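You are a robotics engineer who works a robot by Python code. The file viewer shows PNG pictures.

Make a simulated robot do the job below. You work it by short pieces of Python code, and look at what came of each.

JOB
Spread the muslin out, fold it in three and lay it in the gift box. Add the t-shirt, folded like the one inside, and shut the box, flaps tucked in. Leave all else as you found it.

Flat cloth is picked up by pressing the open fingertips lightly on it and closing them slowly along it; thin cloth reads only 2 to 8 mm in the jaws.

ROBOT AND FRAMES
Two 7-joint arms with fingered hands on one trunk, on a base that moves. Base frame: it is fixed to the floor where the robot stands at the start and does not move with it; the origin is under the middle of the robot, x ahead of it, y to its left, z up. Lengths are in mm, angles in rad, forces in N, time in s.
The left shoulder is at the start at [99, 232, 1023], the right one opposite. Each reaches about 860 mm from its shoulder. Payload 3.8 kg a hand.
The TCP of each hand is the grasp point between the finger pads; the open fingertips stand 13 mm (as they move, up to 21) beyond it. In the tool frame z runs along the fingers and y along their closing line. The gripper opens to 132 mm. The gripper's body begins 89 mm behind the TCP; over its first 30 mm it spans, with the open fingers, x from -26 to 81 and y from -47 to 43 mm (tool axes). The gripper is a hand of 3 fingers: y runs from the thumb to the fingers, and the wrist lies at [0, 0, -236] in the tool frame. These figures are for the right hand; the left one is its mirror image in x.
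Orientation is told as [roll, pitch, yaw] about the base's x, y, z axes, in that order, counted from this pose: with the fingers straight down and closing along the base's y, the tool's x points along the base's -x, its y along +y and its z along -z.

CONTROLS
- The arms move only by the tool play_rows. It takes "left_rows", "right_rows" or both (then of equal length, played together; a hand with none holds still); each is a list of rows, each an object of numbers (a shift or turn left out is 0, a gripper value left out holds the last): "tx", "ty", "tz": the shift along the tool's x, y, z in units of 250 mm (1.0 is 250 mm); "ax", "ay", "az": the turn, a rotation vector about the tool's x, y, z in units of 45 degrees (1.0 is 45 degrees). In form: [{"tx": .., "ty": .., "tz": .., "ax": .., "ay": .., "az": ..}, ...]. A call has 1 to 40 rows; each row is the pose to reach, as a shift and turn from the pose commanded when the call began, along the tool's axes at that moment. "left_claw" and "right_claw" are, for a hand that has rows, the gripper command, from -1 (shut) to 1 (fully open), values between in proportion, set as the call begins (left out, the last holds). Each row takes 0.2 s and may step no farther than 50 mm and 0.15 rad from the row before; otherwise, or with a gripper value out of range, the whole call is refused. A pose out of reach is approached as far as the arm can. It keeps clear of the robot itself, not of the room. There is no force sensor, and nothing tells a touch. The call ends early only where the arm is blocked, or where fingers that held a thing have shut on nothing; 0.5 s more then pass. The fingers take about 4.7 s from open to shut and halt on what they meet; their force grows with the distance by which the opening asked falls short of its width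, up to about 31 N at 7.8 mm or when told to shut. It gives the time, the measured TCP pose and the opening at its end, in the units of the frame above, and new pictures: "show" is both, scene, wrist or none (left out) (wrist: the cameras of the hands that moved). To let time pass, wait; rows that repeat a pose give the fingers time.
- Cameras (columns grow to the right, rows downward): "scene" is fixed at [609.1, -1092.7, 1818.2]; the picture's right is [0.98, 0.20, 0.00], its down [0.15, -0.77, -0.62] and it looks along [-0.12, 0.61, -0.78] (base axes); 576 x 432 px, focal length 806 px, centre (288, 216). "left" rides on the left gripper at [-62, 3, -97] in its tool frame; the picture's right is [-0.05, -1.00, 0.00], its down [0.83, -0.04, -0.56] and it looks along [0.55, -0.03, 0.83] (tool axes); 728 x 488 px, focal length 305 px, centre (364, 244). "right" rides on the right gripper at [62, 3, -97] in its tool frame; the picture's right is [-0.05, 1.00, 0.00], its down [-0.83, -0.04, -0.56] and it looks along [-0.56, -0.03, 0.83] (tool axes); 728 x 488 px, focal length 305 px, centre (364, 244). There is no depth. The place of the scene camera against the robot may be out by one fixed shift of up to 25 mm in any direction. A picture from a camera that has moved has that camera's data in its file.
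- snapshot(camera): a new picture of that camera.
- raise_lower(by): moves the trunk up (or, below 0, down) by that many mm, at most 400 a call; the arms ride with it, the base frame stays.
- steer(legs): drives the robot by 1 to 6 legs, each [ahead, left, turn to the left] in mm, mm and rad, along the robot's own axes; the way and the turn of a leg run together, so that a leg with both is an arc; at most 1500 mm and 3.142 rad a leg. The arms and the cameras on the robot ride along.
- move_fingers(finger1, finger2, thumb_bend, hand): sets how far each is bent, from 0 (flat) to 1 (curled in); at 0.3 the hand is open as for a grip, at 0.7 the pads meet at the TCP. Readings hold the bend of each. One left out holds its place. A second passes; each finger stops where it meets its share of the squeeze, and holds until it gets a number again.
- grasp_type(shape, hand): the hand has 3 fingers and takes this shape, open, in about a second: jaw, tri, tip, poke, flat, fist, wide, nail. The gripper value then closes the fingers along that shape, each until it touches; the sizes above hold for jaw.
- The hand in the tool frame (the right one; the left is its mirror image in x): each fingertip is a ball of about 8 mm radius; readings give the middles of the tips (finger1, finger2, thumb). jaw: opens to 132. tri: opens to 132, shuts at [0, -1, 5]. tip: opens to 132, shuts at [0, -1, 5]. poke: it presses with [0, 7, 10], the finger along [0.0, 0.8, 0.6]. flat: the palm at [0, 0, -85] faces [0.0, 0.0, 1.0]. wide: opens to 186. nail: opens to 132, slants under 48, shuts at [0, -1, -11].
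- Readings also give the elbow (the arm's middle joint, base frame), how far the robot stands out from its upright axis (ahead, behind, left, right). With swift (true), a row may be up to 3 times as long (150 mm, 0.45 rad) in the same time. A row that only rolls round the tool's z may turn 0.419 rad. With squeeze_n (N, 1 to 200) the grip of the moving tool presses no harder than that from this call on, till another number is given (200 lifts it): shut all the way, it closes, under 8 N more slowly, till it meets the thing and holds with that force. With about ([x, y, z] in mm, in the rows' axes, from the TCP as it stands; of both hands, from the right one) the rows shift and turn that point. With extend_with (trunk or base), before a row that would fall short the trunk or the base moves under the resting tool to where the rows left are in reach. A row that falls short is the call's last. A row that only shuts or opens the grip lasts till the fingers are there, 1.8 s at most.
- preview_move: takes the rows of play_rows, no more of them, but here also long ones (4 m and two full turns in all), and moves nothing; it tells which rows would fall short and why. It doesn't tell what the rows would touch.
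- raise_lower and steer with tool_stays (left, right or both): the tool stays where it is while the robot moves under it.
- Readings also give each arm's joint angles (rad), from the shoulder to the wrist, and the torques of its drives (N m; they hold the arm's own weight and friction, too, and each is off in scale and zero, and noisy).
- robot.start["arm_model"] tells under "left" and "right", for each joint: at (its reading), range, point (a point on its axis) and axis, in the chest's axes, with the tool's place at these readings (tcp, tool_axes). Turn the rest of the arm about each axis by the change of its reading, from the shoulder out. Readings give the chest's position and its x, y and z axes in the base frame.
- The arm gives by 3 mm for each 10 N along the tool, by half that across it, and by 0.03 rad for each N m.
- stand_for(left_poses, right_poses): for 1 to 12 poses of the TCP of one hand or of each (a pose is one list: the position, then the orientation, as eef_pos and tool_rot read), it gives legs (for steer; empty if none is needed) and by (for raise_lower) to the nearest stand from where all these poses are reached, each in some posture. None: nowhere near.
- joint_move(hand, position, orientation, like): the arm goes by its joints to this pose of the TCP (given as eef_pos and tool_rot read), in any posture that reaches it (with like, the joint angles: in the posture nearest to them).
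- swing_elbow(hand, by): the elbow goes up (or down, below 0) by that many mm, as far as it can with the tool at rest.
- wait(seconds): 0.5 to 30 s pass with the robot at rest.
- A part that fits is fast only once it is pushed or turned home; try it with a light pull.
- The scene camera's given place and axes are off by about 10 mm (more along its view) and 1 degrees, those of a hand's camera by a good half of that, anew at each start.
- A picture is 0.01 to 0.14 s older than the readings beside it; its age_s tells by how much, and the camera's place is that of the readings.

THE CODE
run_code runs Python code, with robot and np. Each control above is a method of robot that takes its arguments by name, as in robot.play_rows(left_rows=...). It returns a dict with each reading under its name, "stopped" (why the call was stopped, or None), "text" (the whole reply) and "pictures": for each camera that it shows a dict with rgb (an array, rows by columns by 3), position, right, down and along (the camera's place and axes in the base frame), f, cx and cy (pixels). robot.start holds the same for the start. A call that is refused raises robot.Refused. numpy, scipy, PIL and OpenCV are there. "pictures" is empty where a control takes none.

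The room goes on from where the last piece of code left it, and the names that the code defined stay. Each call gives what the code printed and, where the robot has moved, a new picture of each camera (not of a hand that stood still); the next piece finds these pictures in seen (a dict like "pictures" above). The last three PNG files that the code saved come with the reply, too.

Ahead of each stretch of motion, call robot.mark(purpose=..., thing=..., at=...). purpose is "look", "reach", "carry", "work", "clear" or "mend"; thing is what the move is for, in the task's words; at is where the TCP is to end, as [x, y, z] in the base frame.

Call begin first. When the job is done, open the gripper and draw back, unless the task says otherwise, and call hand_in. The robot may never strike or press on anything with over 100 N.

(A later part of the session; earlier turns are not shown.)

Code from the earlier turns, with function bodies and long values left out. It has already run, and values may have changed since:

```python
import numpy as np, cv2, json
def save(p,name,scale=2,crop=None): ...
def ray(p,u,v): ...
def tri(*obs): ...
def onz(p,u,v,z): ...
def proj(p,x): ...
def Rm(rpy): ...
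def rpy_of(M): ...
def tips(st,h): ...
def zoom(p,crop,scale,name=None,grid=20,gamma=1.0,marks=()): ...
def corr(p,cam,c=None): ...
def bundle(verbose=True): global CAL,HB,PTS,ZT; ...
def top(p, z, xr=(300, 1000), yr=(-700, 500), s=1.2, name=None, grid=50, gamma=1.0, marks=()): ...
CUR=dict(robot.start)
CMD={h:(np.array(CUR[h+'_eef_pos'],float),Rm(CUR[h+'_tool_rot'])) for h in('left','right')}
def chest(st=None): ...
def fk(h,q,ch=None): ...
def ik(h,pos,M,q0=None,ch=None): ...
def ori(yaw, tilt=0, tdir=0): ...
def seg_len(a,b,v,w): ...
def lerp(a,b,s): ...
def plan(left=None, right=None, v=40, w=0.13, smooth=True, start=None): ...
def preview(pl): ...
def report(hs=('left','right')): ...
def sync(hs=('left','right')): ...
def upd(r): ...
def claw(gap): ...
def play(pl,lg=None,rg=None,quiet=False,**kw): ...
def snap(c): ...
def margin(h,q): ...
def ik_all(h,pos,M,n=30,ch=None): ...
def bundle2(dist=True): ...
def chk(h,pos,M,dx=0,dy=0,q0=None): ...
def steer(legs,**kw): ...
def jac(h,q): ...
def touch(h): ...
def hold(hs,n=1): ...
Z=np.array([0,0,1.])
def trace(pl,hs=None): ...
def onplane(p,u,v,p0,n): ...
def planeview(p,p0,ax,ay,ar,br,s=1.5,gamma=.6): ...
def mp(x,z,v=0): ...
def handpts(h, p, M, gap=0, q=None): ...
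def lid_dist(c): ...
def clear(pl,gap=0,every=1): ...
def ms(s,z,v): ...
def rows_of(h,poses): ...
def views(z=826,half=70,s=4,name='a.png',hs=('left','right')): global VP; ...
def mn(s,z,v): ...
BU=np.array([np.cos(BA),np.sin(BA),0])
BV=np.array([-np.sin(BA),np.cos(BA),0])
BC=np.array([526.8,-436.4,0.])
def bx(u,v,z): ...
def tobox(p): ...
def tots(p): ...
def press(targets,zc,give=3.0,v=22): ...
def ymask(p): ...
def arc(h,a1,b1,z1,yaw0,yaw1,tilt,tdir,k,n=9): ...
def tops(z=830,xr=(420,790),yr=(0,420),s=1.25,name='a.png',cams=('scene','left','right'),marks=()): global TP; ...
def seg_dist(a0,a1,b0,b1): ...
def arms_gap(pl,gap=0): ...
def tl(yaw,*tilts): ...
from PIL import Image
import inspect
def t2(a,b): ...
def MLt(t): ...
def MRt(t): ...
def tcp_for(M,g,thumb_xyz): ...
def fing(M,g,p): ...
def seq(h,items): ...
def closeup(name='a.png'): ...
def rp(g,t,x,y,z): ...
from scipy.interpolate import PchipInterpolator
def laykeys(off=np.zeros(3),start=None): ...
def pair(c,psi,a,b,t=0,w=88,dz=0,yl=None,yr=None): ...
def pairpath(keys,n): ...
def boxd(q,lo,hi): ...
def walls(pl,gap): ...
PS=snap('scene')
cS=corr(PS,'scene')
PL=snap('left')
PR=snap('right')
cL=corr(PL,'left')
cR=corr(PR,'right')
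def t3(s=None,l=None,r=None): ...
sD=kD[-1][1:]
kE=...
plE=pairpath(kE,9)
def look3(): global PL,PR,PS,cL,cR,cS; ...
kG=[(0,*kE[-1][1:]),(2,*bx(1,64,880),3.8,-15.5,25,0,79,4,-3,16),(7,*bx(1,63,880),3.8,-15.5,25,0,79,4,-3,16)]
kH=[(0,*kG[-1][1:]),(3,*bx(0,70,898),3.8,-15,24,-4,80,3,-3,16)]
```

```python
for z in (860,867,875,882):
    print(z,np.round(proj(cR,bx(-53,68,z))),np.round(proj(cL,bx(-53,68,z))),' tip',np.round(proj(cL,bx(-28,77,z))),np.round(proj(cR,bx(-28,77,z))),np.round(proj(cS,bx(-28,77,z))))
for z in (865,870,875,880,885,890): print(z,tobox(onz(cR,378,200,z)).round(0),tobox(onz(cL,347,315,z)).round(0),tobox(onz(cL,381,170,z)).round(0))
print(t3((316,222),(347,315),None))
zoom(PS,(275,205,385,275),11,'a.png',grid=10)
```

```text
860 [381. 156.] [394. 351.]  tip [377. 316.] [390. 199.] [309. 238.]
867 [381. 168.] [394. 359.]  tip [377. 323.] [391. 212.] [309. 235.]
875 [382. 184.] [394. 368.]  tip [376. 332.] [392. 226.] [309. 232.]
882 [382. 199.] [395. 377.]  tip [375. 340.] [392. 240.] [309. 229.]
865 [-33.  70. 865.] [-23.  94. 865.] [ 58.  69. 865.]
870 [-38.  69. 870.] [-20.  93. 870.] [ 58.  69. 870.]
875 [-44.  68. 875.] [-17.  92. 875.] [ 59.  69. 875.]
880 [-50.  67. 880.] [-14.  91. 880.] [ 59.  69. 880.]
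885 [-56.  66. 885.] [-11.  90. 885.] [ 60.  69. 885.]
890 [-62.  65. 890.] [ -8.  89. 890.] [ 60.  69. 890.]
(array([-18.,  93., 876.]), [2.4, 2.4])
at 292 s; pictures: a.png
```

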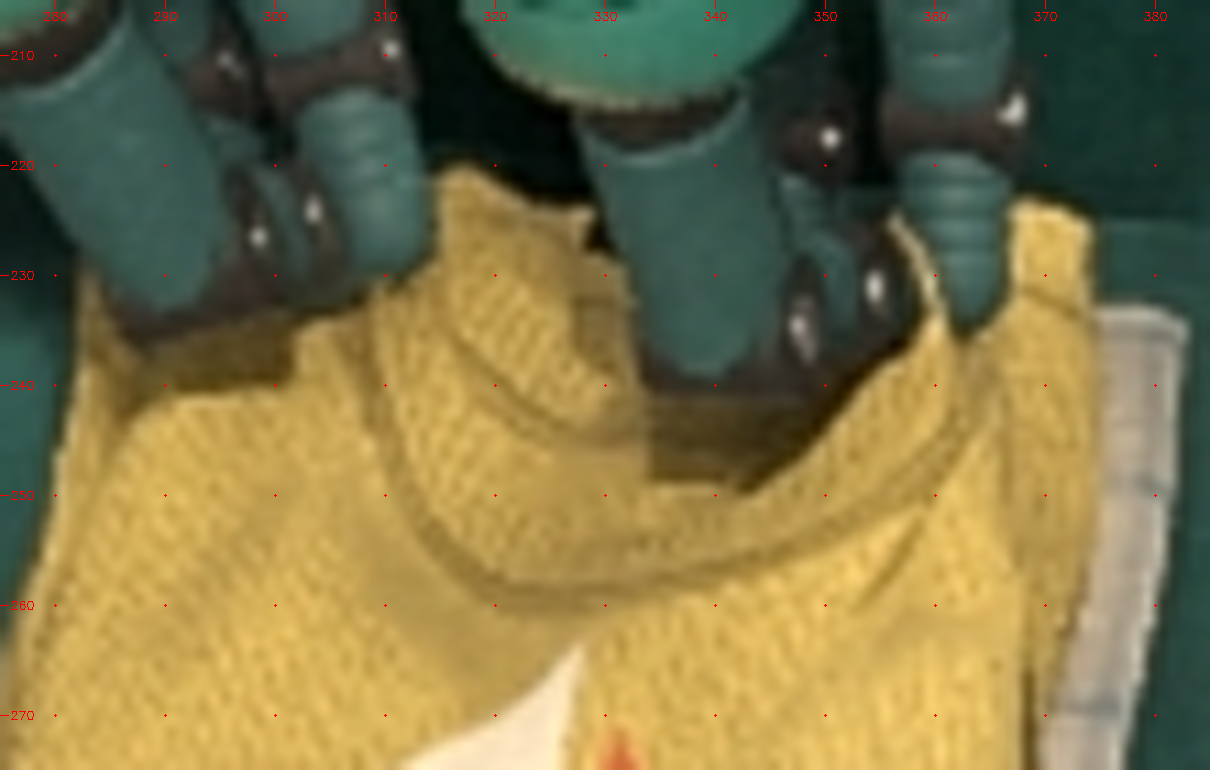

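```python
kI=[(0,*kH[-1][1:]),(3,*bx(-3,85,899),3.8,-14,22,-9,82,3,-3,16),(6,*bx(-9,94,893),3.8,-12.5,19,-14,83,2,-3,16)]
plI=pairpath(kI,6); walls(plI,4); clear(plI,4); arms_gap(plI,4); walls({h:plI[h][-1:] for h in plI},18)
robot.mark(purpose="mend",thing="t-shirt",at=list(plI['left'][-1][0].round(0)))
play(plI)
look3(); zoom(PS,(250,180,410,340),6,'b.png',grid=20); closeup()
```

```text
left wall (np.float64(9.6), 'left', 5, 1) lowest 879
right wall (np.float64(10.2), 'left', 5, 6) lowest 877
left lid clearance (np.float64(10.8), 1, 20) lowest non-tip 887 q end [ 1.99  0.71 -1.54  1.56 -1.69  1.55 -0.34] err 0.0
right lid clearance (np.float64(127.8), 0, 5) lowest non-tip 887 q end [ 1.7   0.57 -1.16  1.88 -2.03  1.44  2.95] err 0.0
hand gap (13, 5, 19, 19) forearm axes 104 {'left': array([ 1.99,  0.71, -1.54,  1.56, -1.69,  1.55, -0.34]), 'right': array([ 1.7 ,  0.57, -1.16,  1.88, -2.03,  1.44,  2.95])}
left wall (np.float64(5.1), 'left', 0, 1) lowest 877
right wall (np.float64(5.6), 'left', 0, 6) lowest 876
left [ 553.2 -339.7  894.3] d [0.2 0.8 0.3] rot [ 15.6 -10.4  -6.1] dr [-0.1 -0.1 -0.2] gap 0.0 bend [0.71, 0.75, 0.7] q [ 1.99  0.72 -1.54  1.56 -1.69  1.55 -0.35] elb [392.0, -127.9, 1174.8]
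right [ 470.6 -346.1  891.8] d [ 0.4 -0.1 -0.2] rot [ 10.6 -20.9  11.7] dr [0.1 0.2 0. ] gap 0.0 bend [0.7, 0.74, 0.7] q [ 1.69  0.57 -1.16  1.87 -2.03  1.44  2.94] elb [379.0, -702.0, 1077.9]
at 297 s; pictures: scene, right, left, b.png, a.png
```

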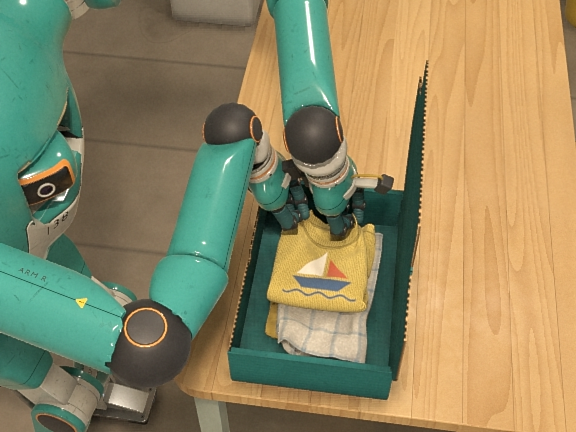

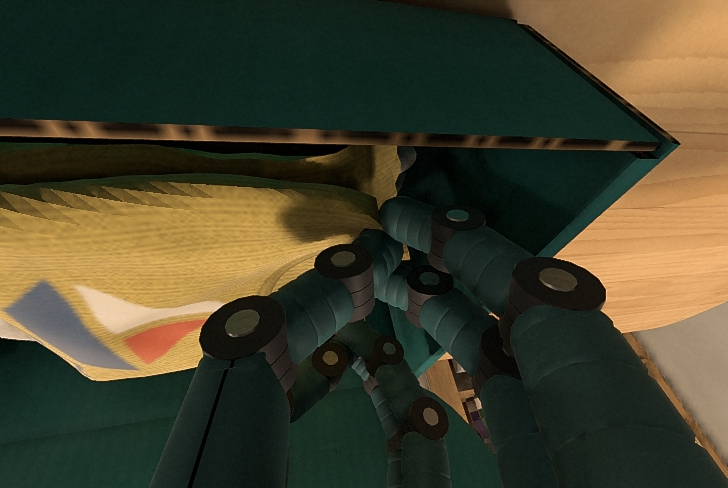

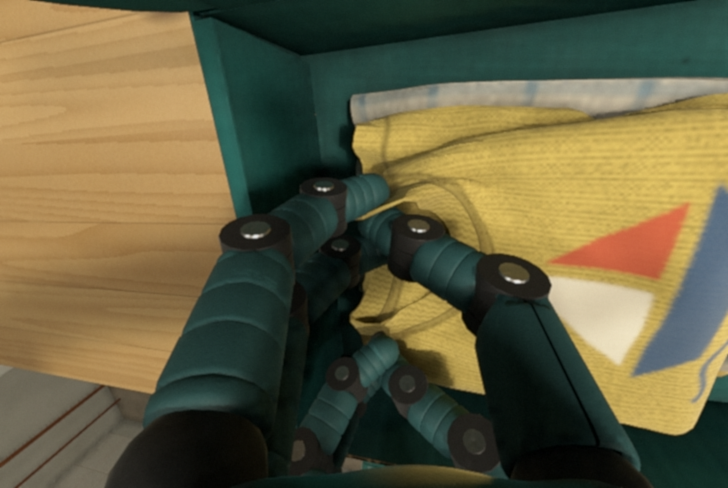

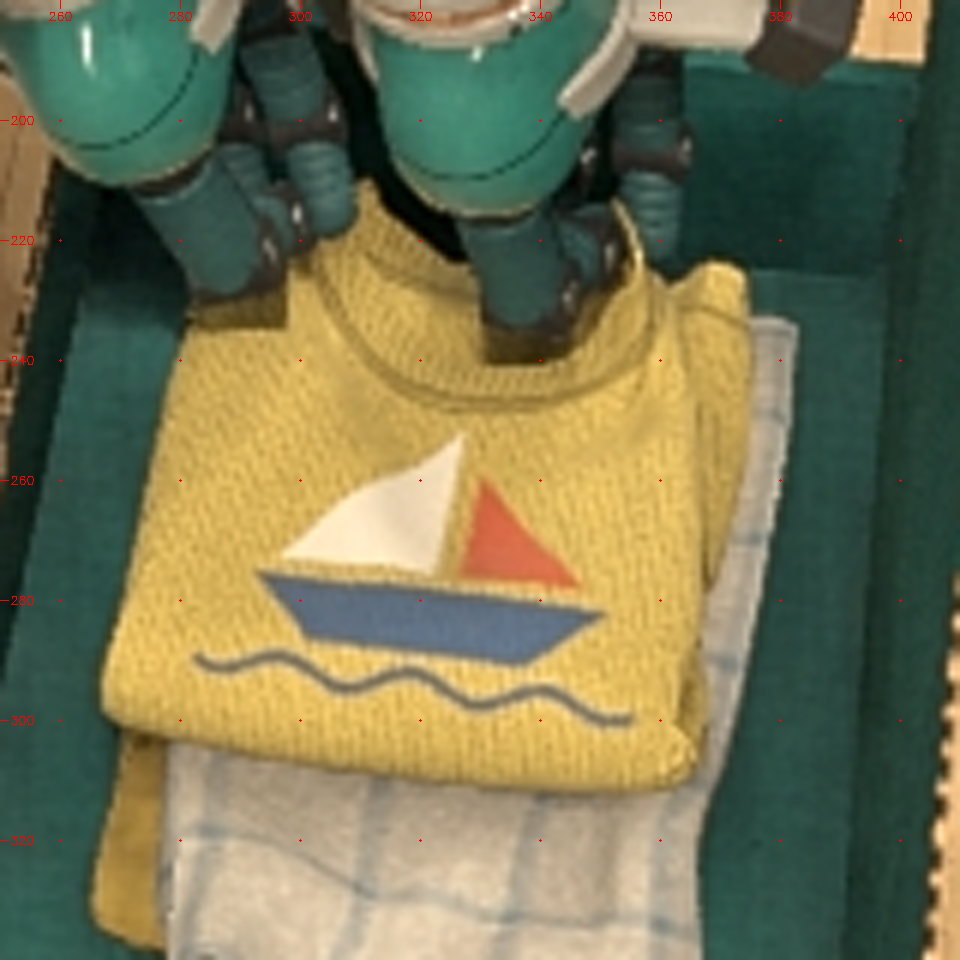

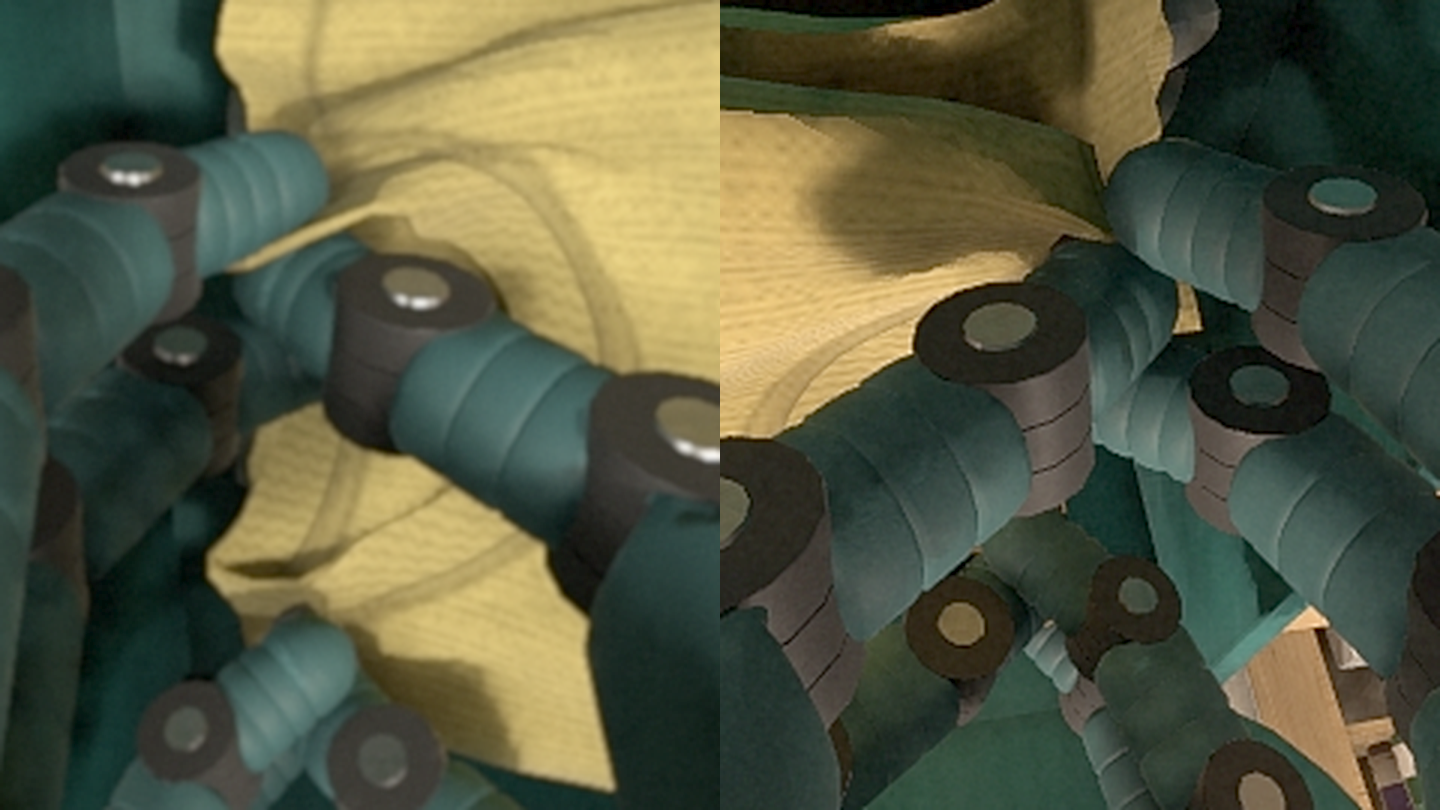

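```python
sI=kI[-1][1:]
kJ=[(0,*sI),(2,*bx(-9,93,889),3.8,-12.5,19,-14,83,2,-3,16),(4,*bx(-9,93,889),3.8,-12.5,19,-14,83,2,-3,16),(7,*bx(-11,94,925),3.8,-13,20,-12,86,2,-3,17),(11,*bx(-45,85,1000),3.8,-22,30,-3,110,2,-8,26)]
plJ=pairpath(kJ,11); walls(plJ,17); clear(plJ,17); arms_gap(plJ,17)
robot.mark(purpose="clear",thing="t-shirt",at=list(plJ['left'][-1][0].round(0)))
play(plJ,lg=17,rg=17)
look3(); zoom(PS,(220,150,440,400),4,'a.png',grid=20)
```

```text
left wall (np.float64(4.7), 'left', 1, 1) lowest 873
right wall (np.float64(5.0), 'left', 1, 6) lowest 873
left lid clearance (np.float64(13.4), 0, 20) lowest non-tip 881 q end [ 2.11  0.91 -1.41  1.85 -1.67  1.53 -0.29] err 0.0
right lid clearance (np.float64(138.6), 3, 5) lowest non-tip 882 q end [ 1.95  0.51 -1.1   2.06 -1.96  1.81  2.98] err 0.0
hand gap (13, 0, 19, 19) forearm axes 104 {'left': array([ 2.11,  0.91, -1.41,  1.85, -1.67,  1.53, -0.29]), 'right': array([ 1.95,  0.51, -1.1 ,  2.06, -1.96,  1.81,  2.98])}
left [ 530.7 -350.1 1001.1] d [-0.4  0.8  0.1] rot [  8. -21. -10.] dr [ 0.1 -0.2  0.1] gap 17.9 bend [0.65, 0.65, 0.64] q [ 2.12  0.91 -1.41  1.85 -1.68  1.53 -0.28] elb [368.0, -78.9, 1229.9]
right [ 420.8 -358.5  998.9] d [-0.6 -0.3 -0.1] rot [ -9.3 -28.8  27.5] dr [-0.1  0.  -0.1] gap 17.9 bend [0.65, 0.65, 0.65] q [ 1.99  0.53 -1.15  2.06 -1.93  1.76  3.  ] elb [385.0, -662.3, 1172.0]
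at 301 s; pictures: scene, right, left, a.png
```

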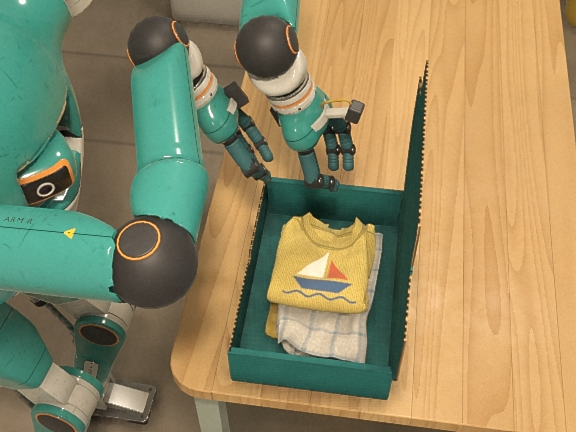

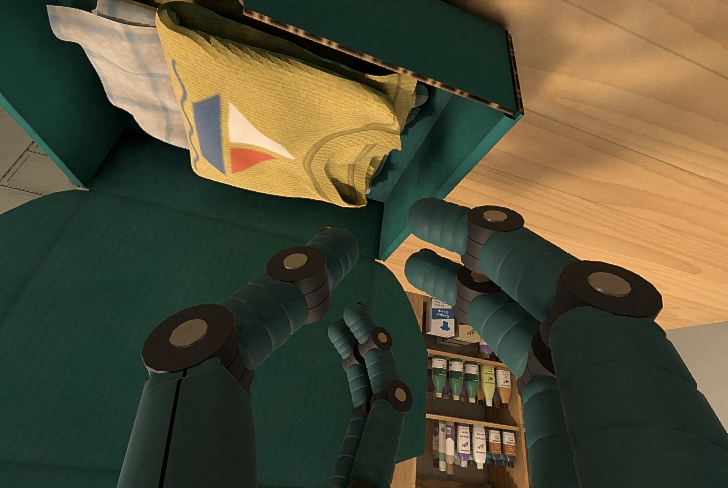

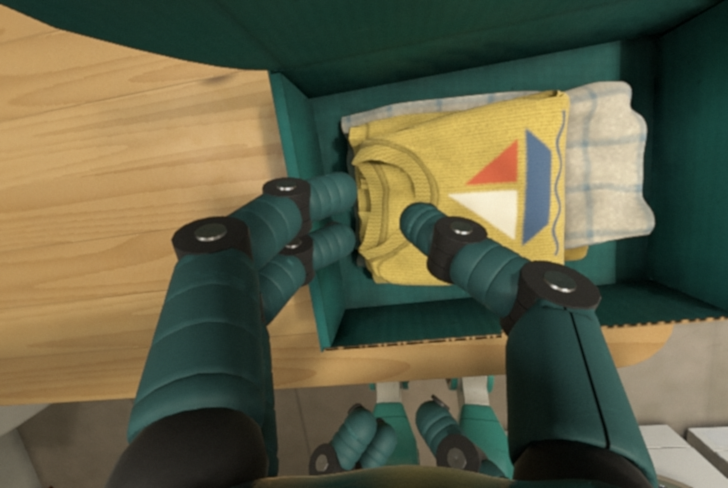

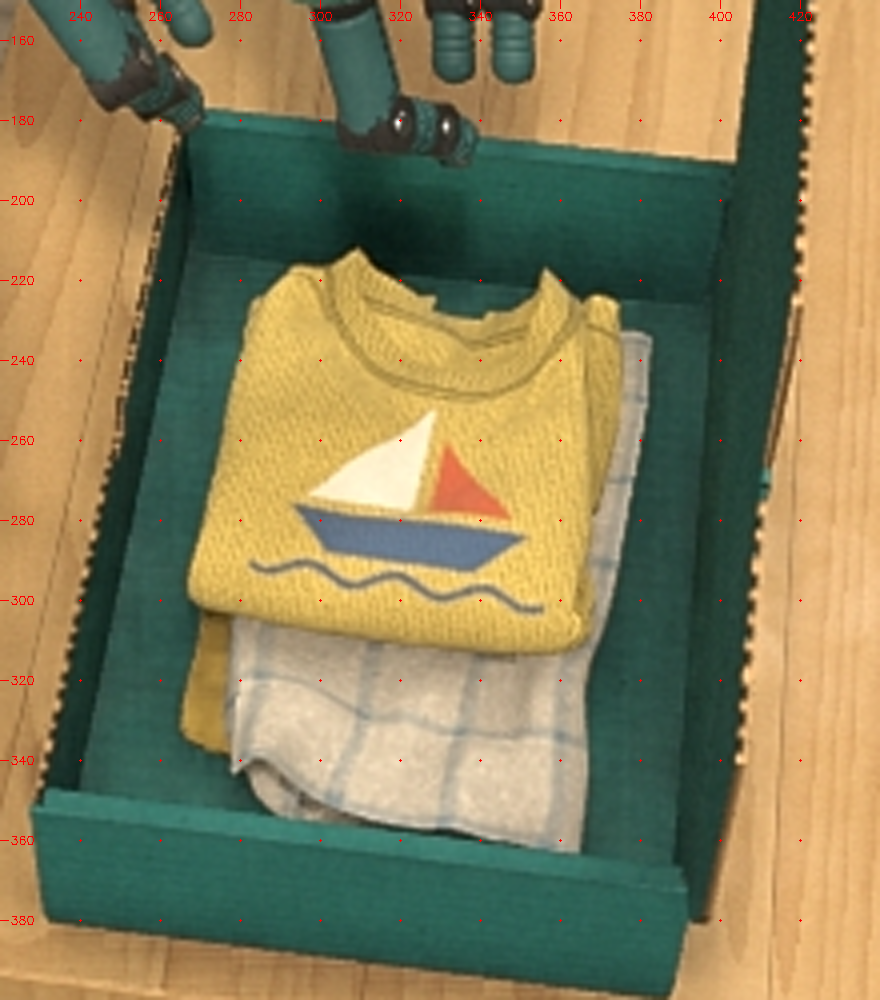

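```python
print('fold far',t3((364,310),(569,93),(192,172)),'fold near',t3((268,298),None,(157,10)),'tips',t3((356,217),(357,165),(366,200)),t3((309,213),(360,252),(402,135)),'mast',t3((328,253),(449,196),(295,158)))
import cv2
def lidview(c,u=104,vr=(-240,240),zr=(880,1220),s=2.2,gamma=0.6,grid=25):
    vs=np.arange(vr[1],vr[0],-1/s); zs=np.arange(zr[1],zr[0],-1/s)
    V,Zz=np.meshgrid(vs,zs)
    Pw=np.array([BC[0],BC[1],0])+u*np.array([BU[0],BU[1],0])+V[...,None]*np.array([BV[0],BV[1],0])+Zz[...,None]*Z
    D=Pw-np.array(c['position']); dep=D@np.array(c['along'])
    U=c['cx']+c['f']*(D@np.array(c['right']))/dep; W=c['cy']+c['f']*(D@np.array(c['down']))/dep
    U[dep<1]=-1
    im=cv2.remap(c['rgb'],U.astype(np.float32),W.astype(np.float32),cv2.INTER_CUBIC)
    im=(255*(im/255.)**gamma).astype(np.uint8).copy()
    for v in range(int(np.ceil(vr[0]/grid))*grid,vr[1],grid):
        cv2.putText(im,str(v),(int((vr[1]-v)*s)-12,12),0,0.38,(255,0,0),1)
        for z in range(int(np.ceil(zr[0]/grid))*grid,zr[1],grid): cv2.circle(im,(int((vr[1]-v)*s),int((zr[1]-z)*s)),1,(255,0,0),-1)
    for z in range(int(np.ceil(zr[0]/grid))*grid,zr[1],grid): cv2.putText(im,str(z),(0,int((zr[1]-z)*s)+4),0,0.38,(255,0,0),1)
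    return im
Image.fromarray(np.vstack([lidview(cR),lidview(cL)])).save('a.png')
zoom(PS,(385,50,445,400),4,'b.png',grid=20)
```

```text
fold far (array([ 64., -51., 880.]), [0.4, 3.5, 3.7]) fold near (array([-72., -47., 874.]), [1.3, 1.3]) tips (array([ 39., 106., 881.]), [3.3, 1.2, 3.0]) (array([-33., 115., 866.]), [4.2, 2.1, 5.9]) mast (array([  5.,  37., 881.]), [0.9, 2.1, 2.4])
at 301 s; pictures: a.png, b.png
```

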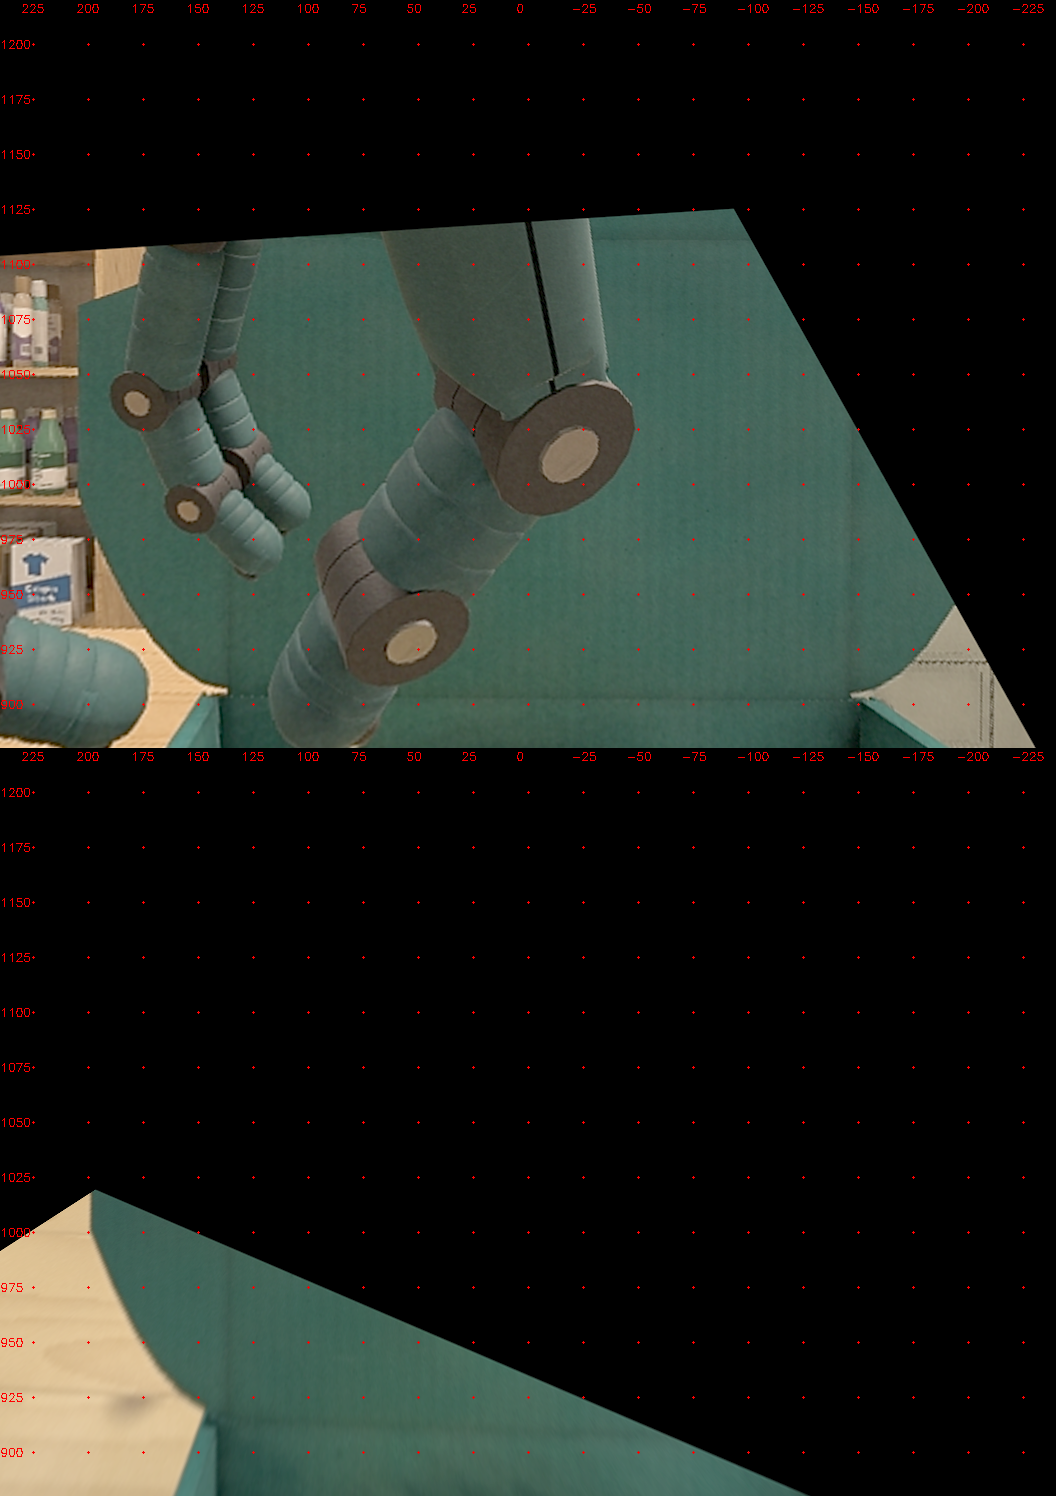

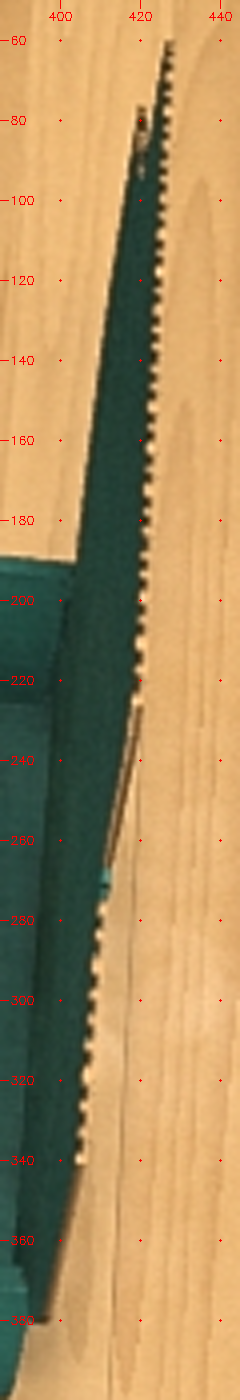

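```python
from scipy.spatial.transform import Rotation as Rot, Slerp
U3=np.array([BU[0],BU[1],0.]); V3=np.array([BV[0],BV[1],0.])
HU,HZ,V0,CV=106.,904.,-3.,141.
def lidf(phi):
    p=np.radians(phi); return -np.sin(p)*U3+np.cos(p)*Z, -np.cos(p)*U3-np.sin(p)*Z
def wingpose(h,th,thh,beta,phi=0,r=42,hh=150,back=0):
    s=1 if h=='left' else -1; H,N=lidf(phi)
    def wm(t):
        t=np.radians(t); return s*V3*np.cos(t)+N*np.sin(t), N*np.cos(t)-s*V3*np.sin(t)
    w,m=wm(th); w2,m2=wm(thh); b=np.radians(beta)
    z=-(w2*np.sin(b)+H*np.cos(b)); y=-m2; x=np.cross(y,z)
    P=bx(HU,V0+s*CV,HZ)+hh*H+r*w
    return P-(4.5+back)*z, np.column_stack([x,y,z])
def spline(keys,n):
    # keys: list of (row,pos,M); smooth in position, piecewise slerp with eased rows
    t=[k[0] for k in keys]; f=PchipInterpolator(t,np.array([k[1] for k in keys]),axis=0)
    S=Slerp(t,Rot.from_matrix([k[2] for k in keys]))
    return [(f(i),S([i]).as_matrix()[0]) for i in range(1,n+1)]
def steps(pl):
    for h in pl:
        L=[CMD[h]]+pl[h]
        print(h,'max step',round(max(np.linalg.norm(a[0]-b[0]) for a,b in zip(L,L[1:])),1),round(max(Rot.from_matrix(a[1].T@b[1]).magnitude() for a,b in zip(L,L[1:])),3))
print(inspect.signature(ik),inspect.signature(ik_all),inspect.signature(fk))
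for beta in (45,60,75):
  for h in ('left','right'):
    q=np.array([2.0,0.6,-1.3,1.5,-1.7,1.5,-0.3]) if h=='left' else np.array([2.0,0.6,-1.3,1.5,-1.7,1.5,-0.5])
    out=[]
    for th,thh in ((60,65),(30,40),(0,12),(30,40),(60,65),(90,88),(118,105)):
        p,M=wingpose(h,th,thh,beta)
        res=ik(h,p,M,q); q=res[0]; out.append((th,np.round(q,2).tolist(),np.round(res[1],1)))
    print(beta,h); [print('   ',o) for o in out[2:]]
```

```text
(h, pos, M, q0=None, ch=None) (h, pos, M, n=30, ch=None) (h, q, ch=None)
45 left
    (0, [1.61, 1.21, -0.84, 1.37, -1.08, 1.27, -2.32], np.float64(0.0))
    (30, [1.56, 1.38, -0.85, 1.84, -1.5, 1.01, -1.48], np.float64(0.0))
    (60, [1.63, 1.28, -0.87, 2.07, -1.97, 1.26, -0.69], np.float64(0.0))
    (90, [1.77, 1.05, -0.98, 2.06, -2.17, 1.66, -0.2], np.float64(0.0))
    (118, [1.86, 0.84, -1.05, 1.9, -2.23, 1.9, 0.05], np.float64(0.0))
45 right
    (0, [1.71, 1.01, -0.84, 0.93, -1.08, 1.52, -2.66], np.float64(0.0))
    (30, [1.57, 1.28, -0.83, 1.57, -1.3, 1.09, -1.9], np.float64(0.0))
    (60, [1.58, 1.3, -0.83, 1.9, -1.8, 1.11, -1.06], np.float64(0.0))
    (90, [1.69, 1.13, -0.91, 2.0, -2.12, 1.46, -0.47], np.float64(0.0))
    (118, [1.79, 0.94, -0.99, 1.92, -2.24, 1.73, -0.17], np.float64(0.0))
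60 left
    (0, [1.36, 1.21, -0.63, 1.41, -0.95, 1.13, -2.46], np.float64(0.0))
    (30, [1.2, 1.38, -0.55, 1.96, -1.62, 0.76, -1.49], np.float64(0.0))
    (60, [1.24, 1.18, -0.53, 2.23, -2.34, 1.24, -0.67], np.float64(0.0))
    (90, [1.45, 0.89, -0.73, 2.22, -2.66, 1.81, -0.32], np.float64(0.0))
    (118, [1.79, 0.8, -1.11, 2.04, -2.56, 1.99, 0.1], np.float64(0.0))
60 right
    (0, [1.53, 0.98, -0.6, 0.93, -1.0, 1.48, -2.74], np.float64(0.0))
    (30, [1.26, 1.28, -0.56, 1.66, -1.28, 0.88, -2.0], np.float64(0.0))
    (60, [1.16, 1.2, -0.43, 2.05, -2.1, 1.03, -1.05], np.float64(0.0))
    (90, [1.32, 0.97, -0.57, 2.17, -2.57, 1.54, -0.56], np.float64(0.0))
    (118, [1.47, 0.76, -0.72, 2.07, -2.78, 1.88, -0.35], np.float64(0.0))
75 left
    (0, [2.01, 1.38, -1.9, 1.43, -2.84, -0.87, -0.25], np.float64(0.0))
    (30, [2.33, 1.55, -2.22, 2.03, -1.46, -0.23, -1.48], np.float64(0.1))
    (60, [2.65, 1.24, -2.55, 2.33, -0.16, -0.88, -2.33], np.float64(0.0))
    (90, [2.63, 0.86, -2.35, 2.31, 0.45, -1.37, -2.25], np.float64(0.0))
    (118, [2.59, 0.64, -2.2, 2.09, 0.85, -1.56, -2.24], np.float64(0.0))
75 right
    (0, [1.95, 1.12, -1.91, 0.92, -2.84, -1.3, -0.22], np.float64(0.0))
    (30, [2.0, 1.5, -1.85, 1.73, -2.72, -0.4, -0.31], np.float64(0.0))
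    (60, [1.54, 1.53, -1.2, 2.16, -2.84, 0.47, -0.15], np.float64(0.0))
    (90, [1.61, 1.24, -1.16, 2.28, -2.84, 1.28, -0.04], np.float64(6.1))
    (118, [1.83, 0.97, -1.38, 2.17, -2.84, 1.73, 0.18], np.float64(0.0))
at 301 s; pictures: none, as the robot has not moved
```

```python
def ypath(keys,n):
    # keys: (row, pos, yaw, lean, dir)
    K=np.array([[k[0],*k[1],k[2],k[3]*np.cos(np.radians(k[4])),k[3]*np.sin(np.radians(k[4]))] for k in keys],float)
    f=PchipInterpolator(K[:,0],K[:,1:],axis=0); out=[]
    for i in range(1,n+1):
        k=f(i); out.append((k[:3],ori(k[3],np.hypot(k[4],k[5]),np.degrees(np.arctan2(k[5],k[4])))))
    return out
def decomp(M):
    z=M[:,2]; lean=np.degrees(np.arccos(-z[2])); d=np.degrees(np.arctan2(z[1],z[0]))
    M0=ori(0,lean,d); R=M0.T@M; yaw=-np.degrees(np.arctan2(R[1,0],R[0,0]))
    return yaw,lean,d
for h in ('left','right'):
    print(h,np.round(decomp(CMD[h][1]),1),np.abs(ori(*decomp(CMD[h][1]))-CMD[h][1]).max(),np.round(decomp(wingpose(h,0,10,45)[1]),1))
yl,ll,dl=decomp(CMD['left'][1]); yr,lr,dr=decomp(CMD['right'][1])
def wp(h,back): return wingpose(h,0,10,45,r=44,hh=152,back=back)[0]
N=37
kl=[(0,CMD['left'][0],yl,ll,dl),(12,bx(5,175,1070),-35,28,-30),(24,bx(55,255,1125),-68,42,-68),(31,wp('left',90),-76.2,45,-76.2),(N,wp('left',58),-76.2,45,-76.2)]
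kr=[(0,CMD['right'][0],yr,lr,dr),(8,bx(-90,0,1040),80,26,10),(17,bx(-50,-130,1090),148,28,40),(26,bx(25,-245,1125),216,38,70),(33,wp('right',90),261,45,83),(N,wp('right',58),263.8,45,83.8)]
plW={'left':ypath(kl,N),'right':ypath(kr,N)}
steps(plW); r=preview(plW); clear(plW,40); arms_gap(plW,40)
```

```text
left [-8.6 22.2 11.2] 3.885780586188048e-16 [-76.2  45.  -76.2]
right [25.2 30.1  9. ] 1.6653345369377348e-16 [-96.2  45.   83.8]
left max step 11.6 0.062
right max step 18.9 0.136
{'left': 37, 'right': 37} every row is in reach
left fingertips at the last pose, as now bent (base frame): [[629.0, -212.0, 1105.0], [625.0, -196.0, 1088.0], [593.0, -212.0, 1097.0]]
right fingertips at the last pose, as now bent (base frame): [[658.0, -650.0, 1105.0], [656.0, -667.0, 1088.0], [623.0, -656.0, 1097.0]]
left lid clearance (np.float64(24.7), 36, 5) lowest non-tip 1002 q end [ 1.79  1.33 -1.06  1.29 -0.87  1.33 -2.47] err 0.0
right lid clearance (np.float64(26.3), 36, 0) lowest non-tip 990 q end [ 1.78  0.96 -0.65  0.71 -1.23  1.76 -2.75] err 0.0
hand gap (36, 0, 19, 18) forearm axes 136 {'left': array([ 1.79,  1.33, -1.06,  1.29, -0.87,  1.33, -2.47]), 'right': array([ 1.78,  0.96, -0.65,  0.71, -1.23,  1.76, -2.75])}
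at 301 s; pictures: scene
```

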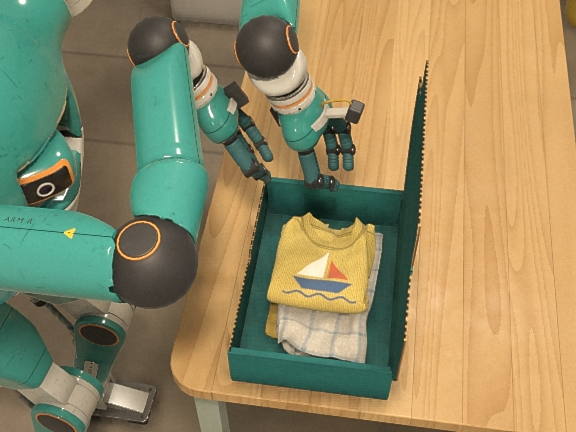

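```python
robot.mark(purpose="reach",thing="gift box side flaps",at=list(wp('left',58).round(0)))
play(plW,lg=40,rg=40)
look3()
```

```text
left [ 609.6 -204.9 1100.4] d [-0.4 -0.   0.2] rot [ -0.2 -45.1 -75.9] dr [-0.1  0.1  0.2] gap 39.6 bend [0.58, 0.58, 0.58] q [ 1.8   1.34 -1.07  1.3  -0.86  1.32 -2.46] elb [296.0, 50.1, 1188.1]
right [ 640.2 -661.1 1100. ] d [-0.1 -0.2 -0.2] rot [ -0.1  44.9 -96.5] dr [-0.1  0.1 -0.2] gap 40.0 bend [0.58, 0.58, 0.58] q [ 1.78  0.97 -0.64  0.73 -1.23  1.76 -2.74] elb [344.1, -812.1, 1157.9]
at 309 s; pictures: scene, right, left
```

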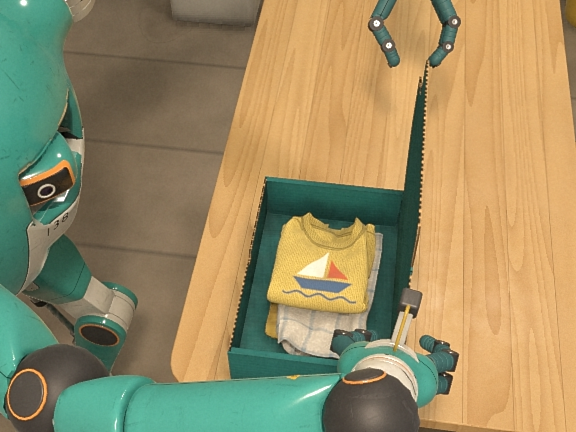

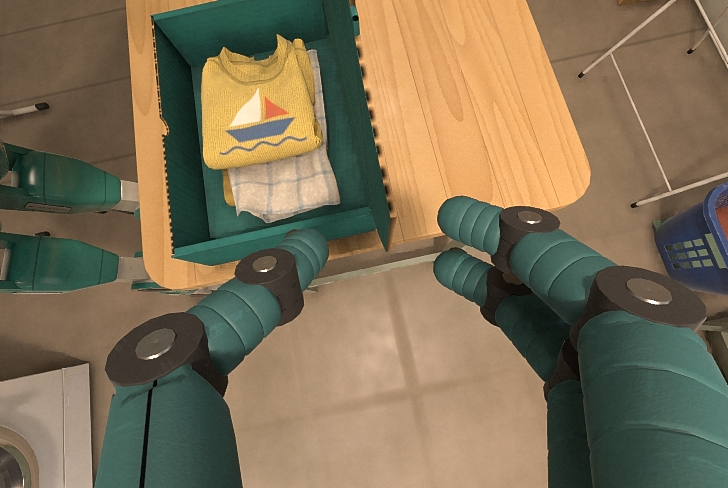

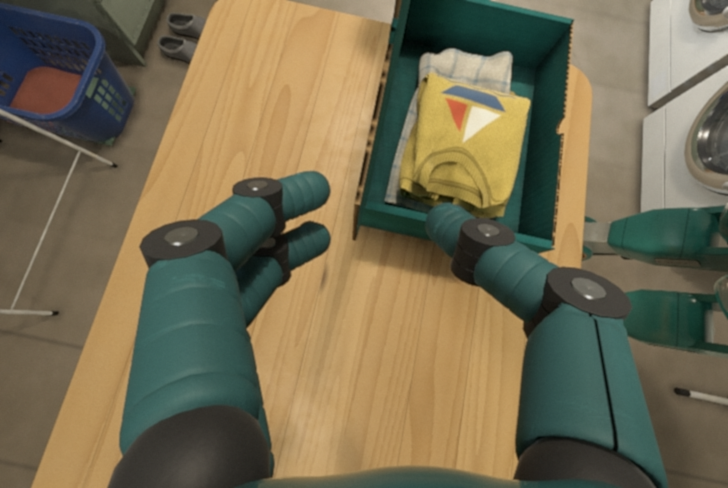

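```python
WOUT=[(0,3),(14,5),(24,13),(37,30),(52,56),(67,90),(67,178),(0,203)]
def lidmodel(phi=0,thl=0,thr=0,tf=0,FL=76,LL=207):
    H,N=lidf(phi); o=bx(HU,V0,HZ); lines=[]
    lines.append([o+CV*V3,o+CV*V3+LL*H,o-CV*V3+LL*H,o-CV*V3,o+CV*V3])
    for s,t in ((1,thl),(-1,thr)):
        t=np.radians(t); w=s*V3*np.cos(t)+N*np.sin(t)
        lines.append([o+s*CV*V3+d*w+hh*H for d,hh in WOUT])
    t=np.radians(tf); f=H*np.cos(t)+N*np.sin(t)
    lines.append([o+CV*V3+LL*H,o+CV*V3+LL*H+FL*f,o-CV*V3+LL*H+FL*f,o-CV*V3+LL*H])
    lines.append([bx(su*106.5,sv*153,904) for su,sv in ((1,1),(-1,1),(-1,-1),(1,-1),(1,1))])
    return lines
def overlay(c,lines,crop,scale,gamma=0.75,col=(255,0,255)):
    x0,y0,x1,y1=crop
    im=np.array(Image.fromarray(c['rgb'][y0:y1,x0:x1]).resize((int((x1-x0)*scale),int((y1-y0)*scale)),Image.LANCZOS))
    im=(255*(im/255.)**gamma).astype(np.uint8).copy()
    for L in lines:
        for a,b in zip(L,L[1:]):
            for f in np.linspace(0,1,max(2,int(np.linalg.norm(a-b)/6))):
                q=a+(b-a)*f
                if (q-np.array(c['position']))@np.array(c['along'])>15:
                    u,v=proj(c,q); cv2.circle(im,(int((u-x0+0.5)*scale),int((v-y0+0.5)*scale)),1,col,-1)
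    return im
Image.fromarray(overlay(cL,lidmodel(),(300,0,620,300),3)).save('a.png')
Image.fromarray(overlay(cR,lidmodel(),(130,0,450,300),3)).save('b.png')
```

```text
at 309 s; pictures: a.png, b.png
```

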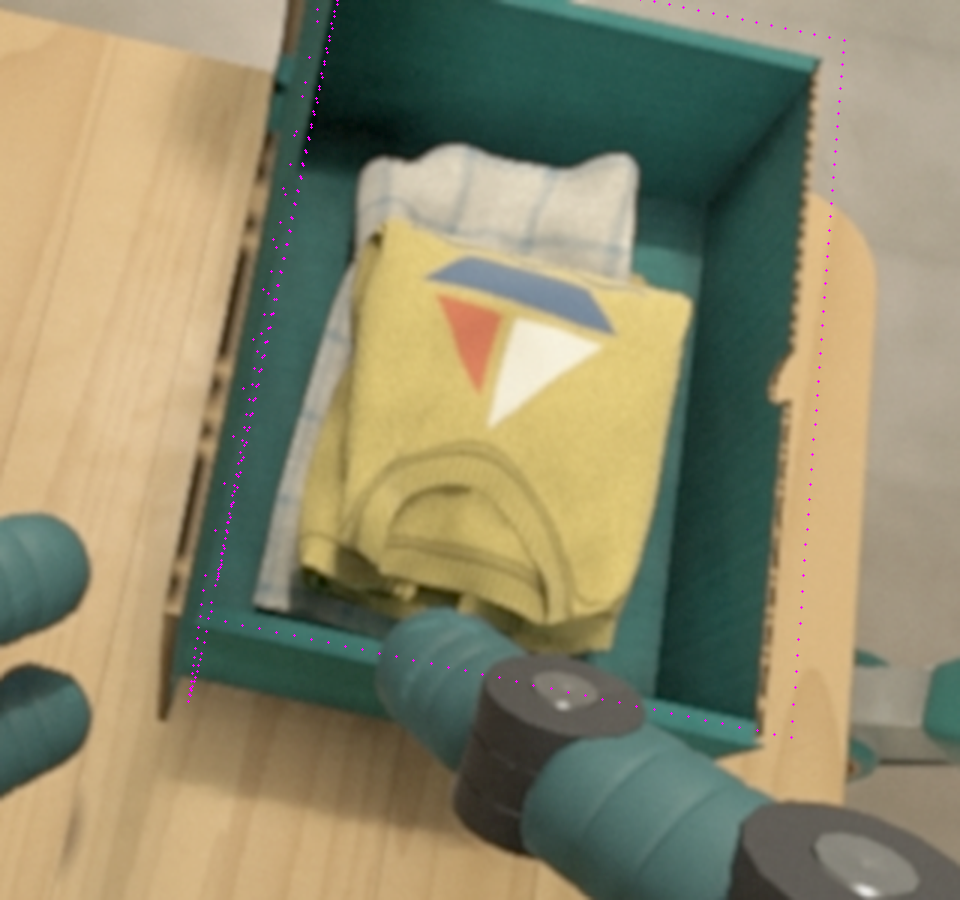

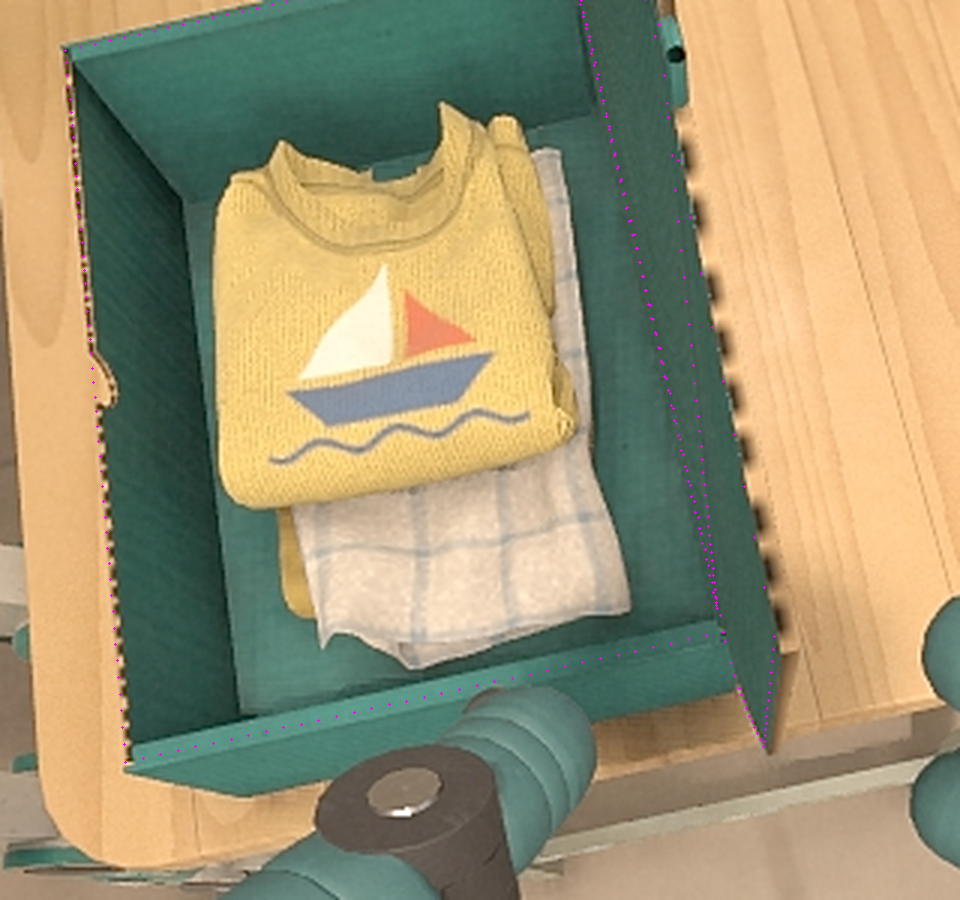

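```python
OFF={'left':3*U3,'right':1*U3}
def wpose(h,th,thh,beta=45,phi=0,r=44,hh=152,back=0):
    p,M=wingpose(h,th,thh,beta,phi,r,hh,back); return p+OFF[h],M
robot.mark(purpose="reach",thing="gift box side flaps",at=list(wpose('left',0,10)[0].round(0)))
play({h:[wpose(h,0,10,back=b) for b in (46,30,14,4,0)] for h in ('left','right')},lg=24,rg=24,quiet=True)
play({h:[wpose(h,0,10)]*6 for h in ('left','right')},lg=0,rg=0,squeeze_n=12)
look3()
for h in ('left','right'): print(h,np.round([tobox(q) for q in tips(CUR,h)],0).tolist())
```

```text
left [ 622.5 -244.8 1059.3] d [-0.2 -0.3  0.1] rot [ -0.1 -45.1 -76. ] dr [-0.1  0.1  0.1] gap 0.0 bend [0.71, 0.7, 0.7] q [ 1.76  1.26 -1.09  1.33 -0.91  1.21 -2.44] elb [313.8, 36.2, 1169.8]
right [ 645.4 -619.5 1059.2] d [-0.3  0.6  0. ] rot [ -0.1  44.9 -96.4] dr [-0.1  0.1 -0.1] gap 0.0 bend [0.71, 0.7, 0.69] q [ 1.69  0.93 -0.64  0.87 -1.23  1.64 -2.67] elb [346.0, -811.0, 1127.9]
left [[116.0, 174.0, 1063.0], [115.0, 191.0, 1048.0], [101.0, 180.0, 1057.0]]
right [[113.0, -180.0, 1064.0], [113.0, -197.0, 1047.0], [98.0, -187.0, 1057.0]]
at 312 s; pictures: scene, right, left
```

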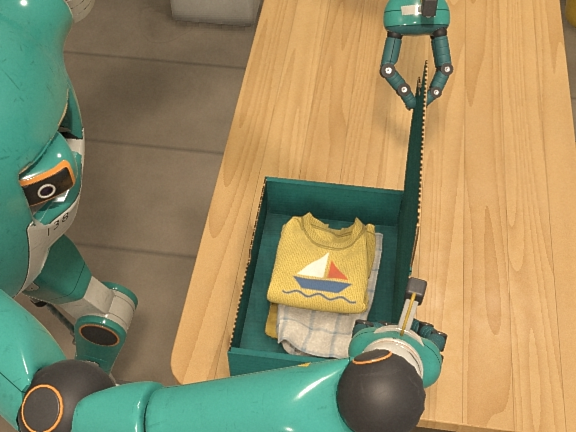

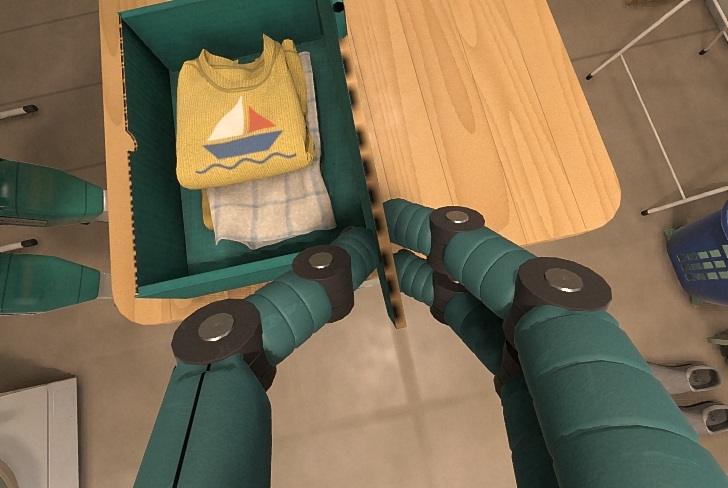

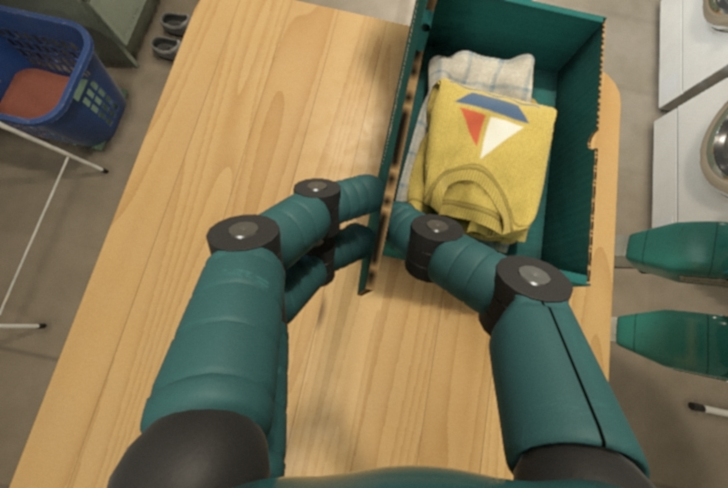

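```python
TH=[4,10,17,25,33,41,49,57,65,73,81,89,97,104,110,115,118]; THH=[18,26,34,42,49,56,63,70,76,82,88,94,99,103,106,108,110]
plX={h:[wpose(h,a,b) for a,b in zip(TH,THH)] for h in ('left','right')}
steps(plX); r=preview(plX); arms_gap(plX,3)
robot.mark(purpose="work",thing="gift box side flaps",at=list(plX['left'][-1][0].round(0)))
play({h:plX[h][:8] for h in plX})
look3()
Image.fromarray(overlay(cS,lidmodel(0,57,57),(220,30,470,410),3)).save('a.png')
```

```text
left max step 6.6 0.14
right max step 6.6 0.14
{'left': 17, 'right': 17} every row is in reach
left fingertips at the last pose, as now bent (base frame): [[594.0, -305.0, 1064.0], [578.0, -310.0, 1047.0], [592.0, -322.0, 1056.0]]
right fingertips at the last pose, as now bent (base frame): [[610.0, -562.0, 1064.0], [593.0, -560.0, 1047.0], [605.0, -546.0, 1056.0]]
hand gap (28, 16, 19, 19) forearm axes 124 {'left': array([ 2.11,  0.87, -1.35,  1.85, -2.05,  1.77,  0.24]), 'right': array([ 1.76,  0.85, -0.91,  1.88, -2.31,  1.87, -0.15])}
left [ 584.2 -267.1 1059.3] d [-0.8  2.   0.1] rot [  0.1 -45.  -16.1] dr [ 0.1 -0.1  0.2] gap 0.0 bend [0.71, 0.69, 0.71] q [ 2.03  1.37 -1.36  2.1  -1.94  1.1  -0.48] elb [288.0, 45.1, 1226.1]
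right [ 604.3 -602.2 1058.7] d [-0.7 -1.6 -0.5] rot [   0.4   45.  -156.1] dr [-0.3 -0.1 -0.2] gap 1.6 bend [0.71, 0.69, 0.69] q [ 1.55  1.27 -0.77  1.94 -1.89  1.21 -0.95] elb [277.0, -895.0, 1138.0]
at 315 s; pictures: scene, right, left, a.png
```

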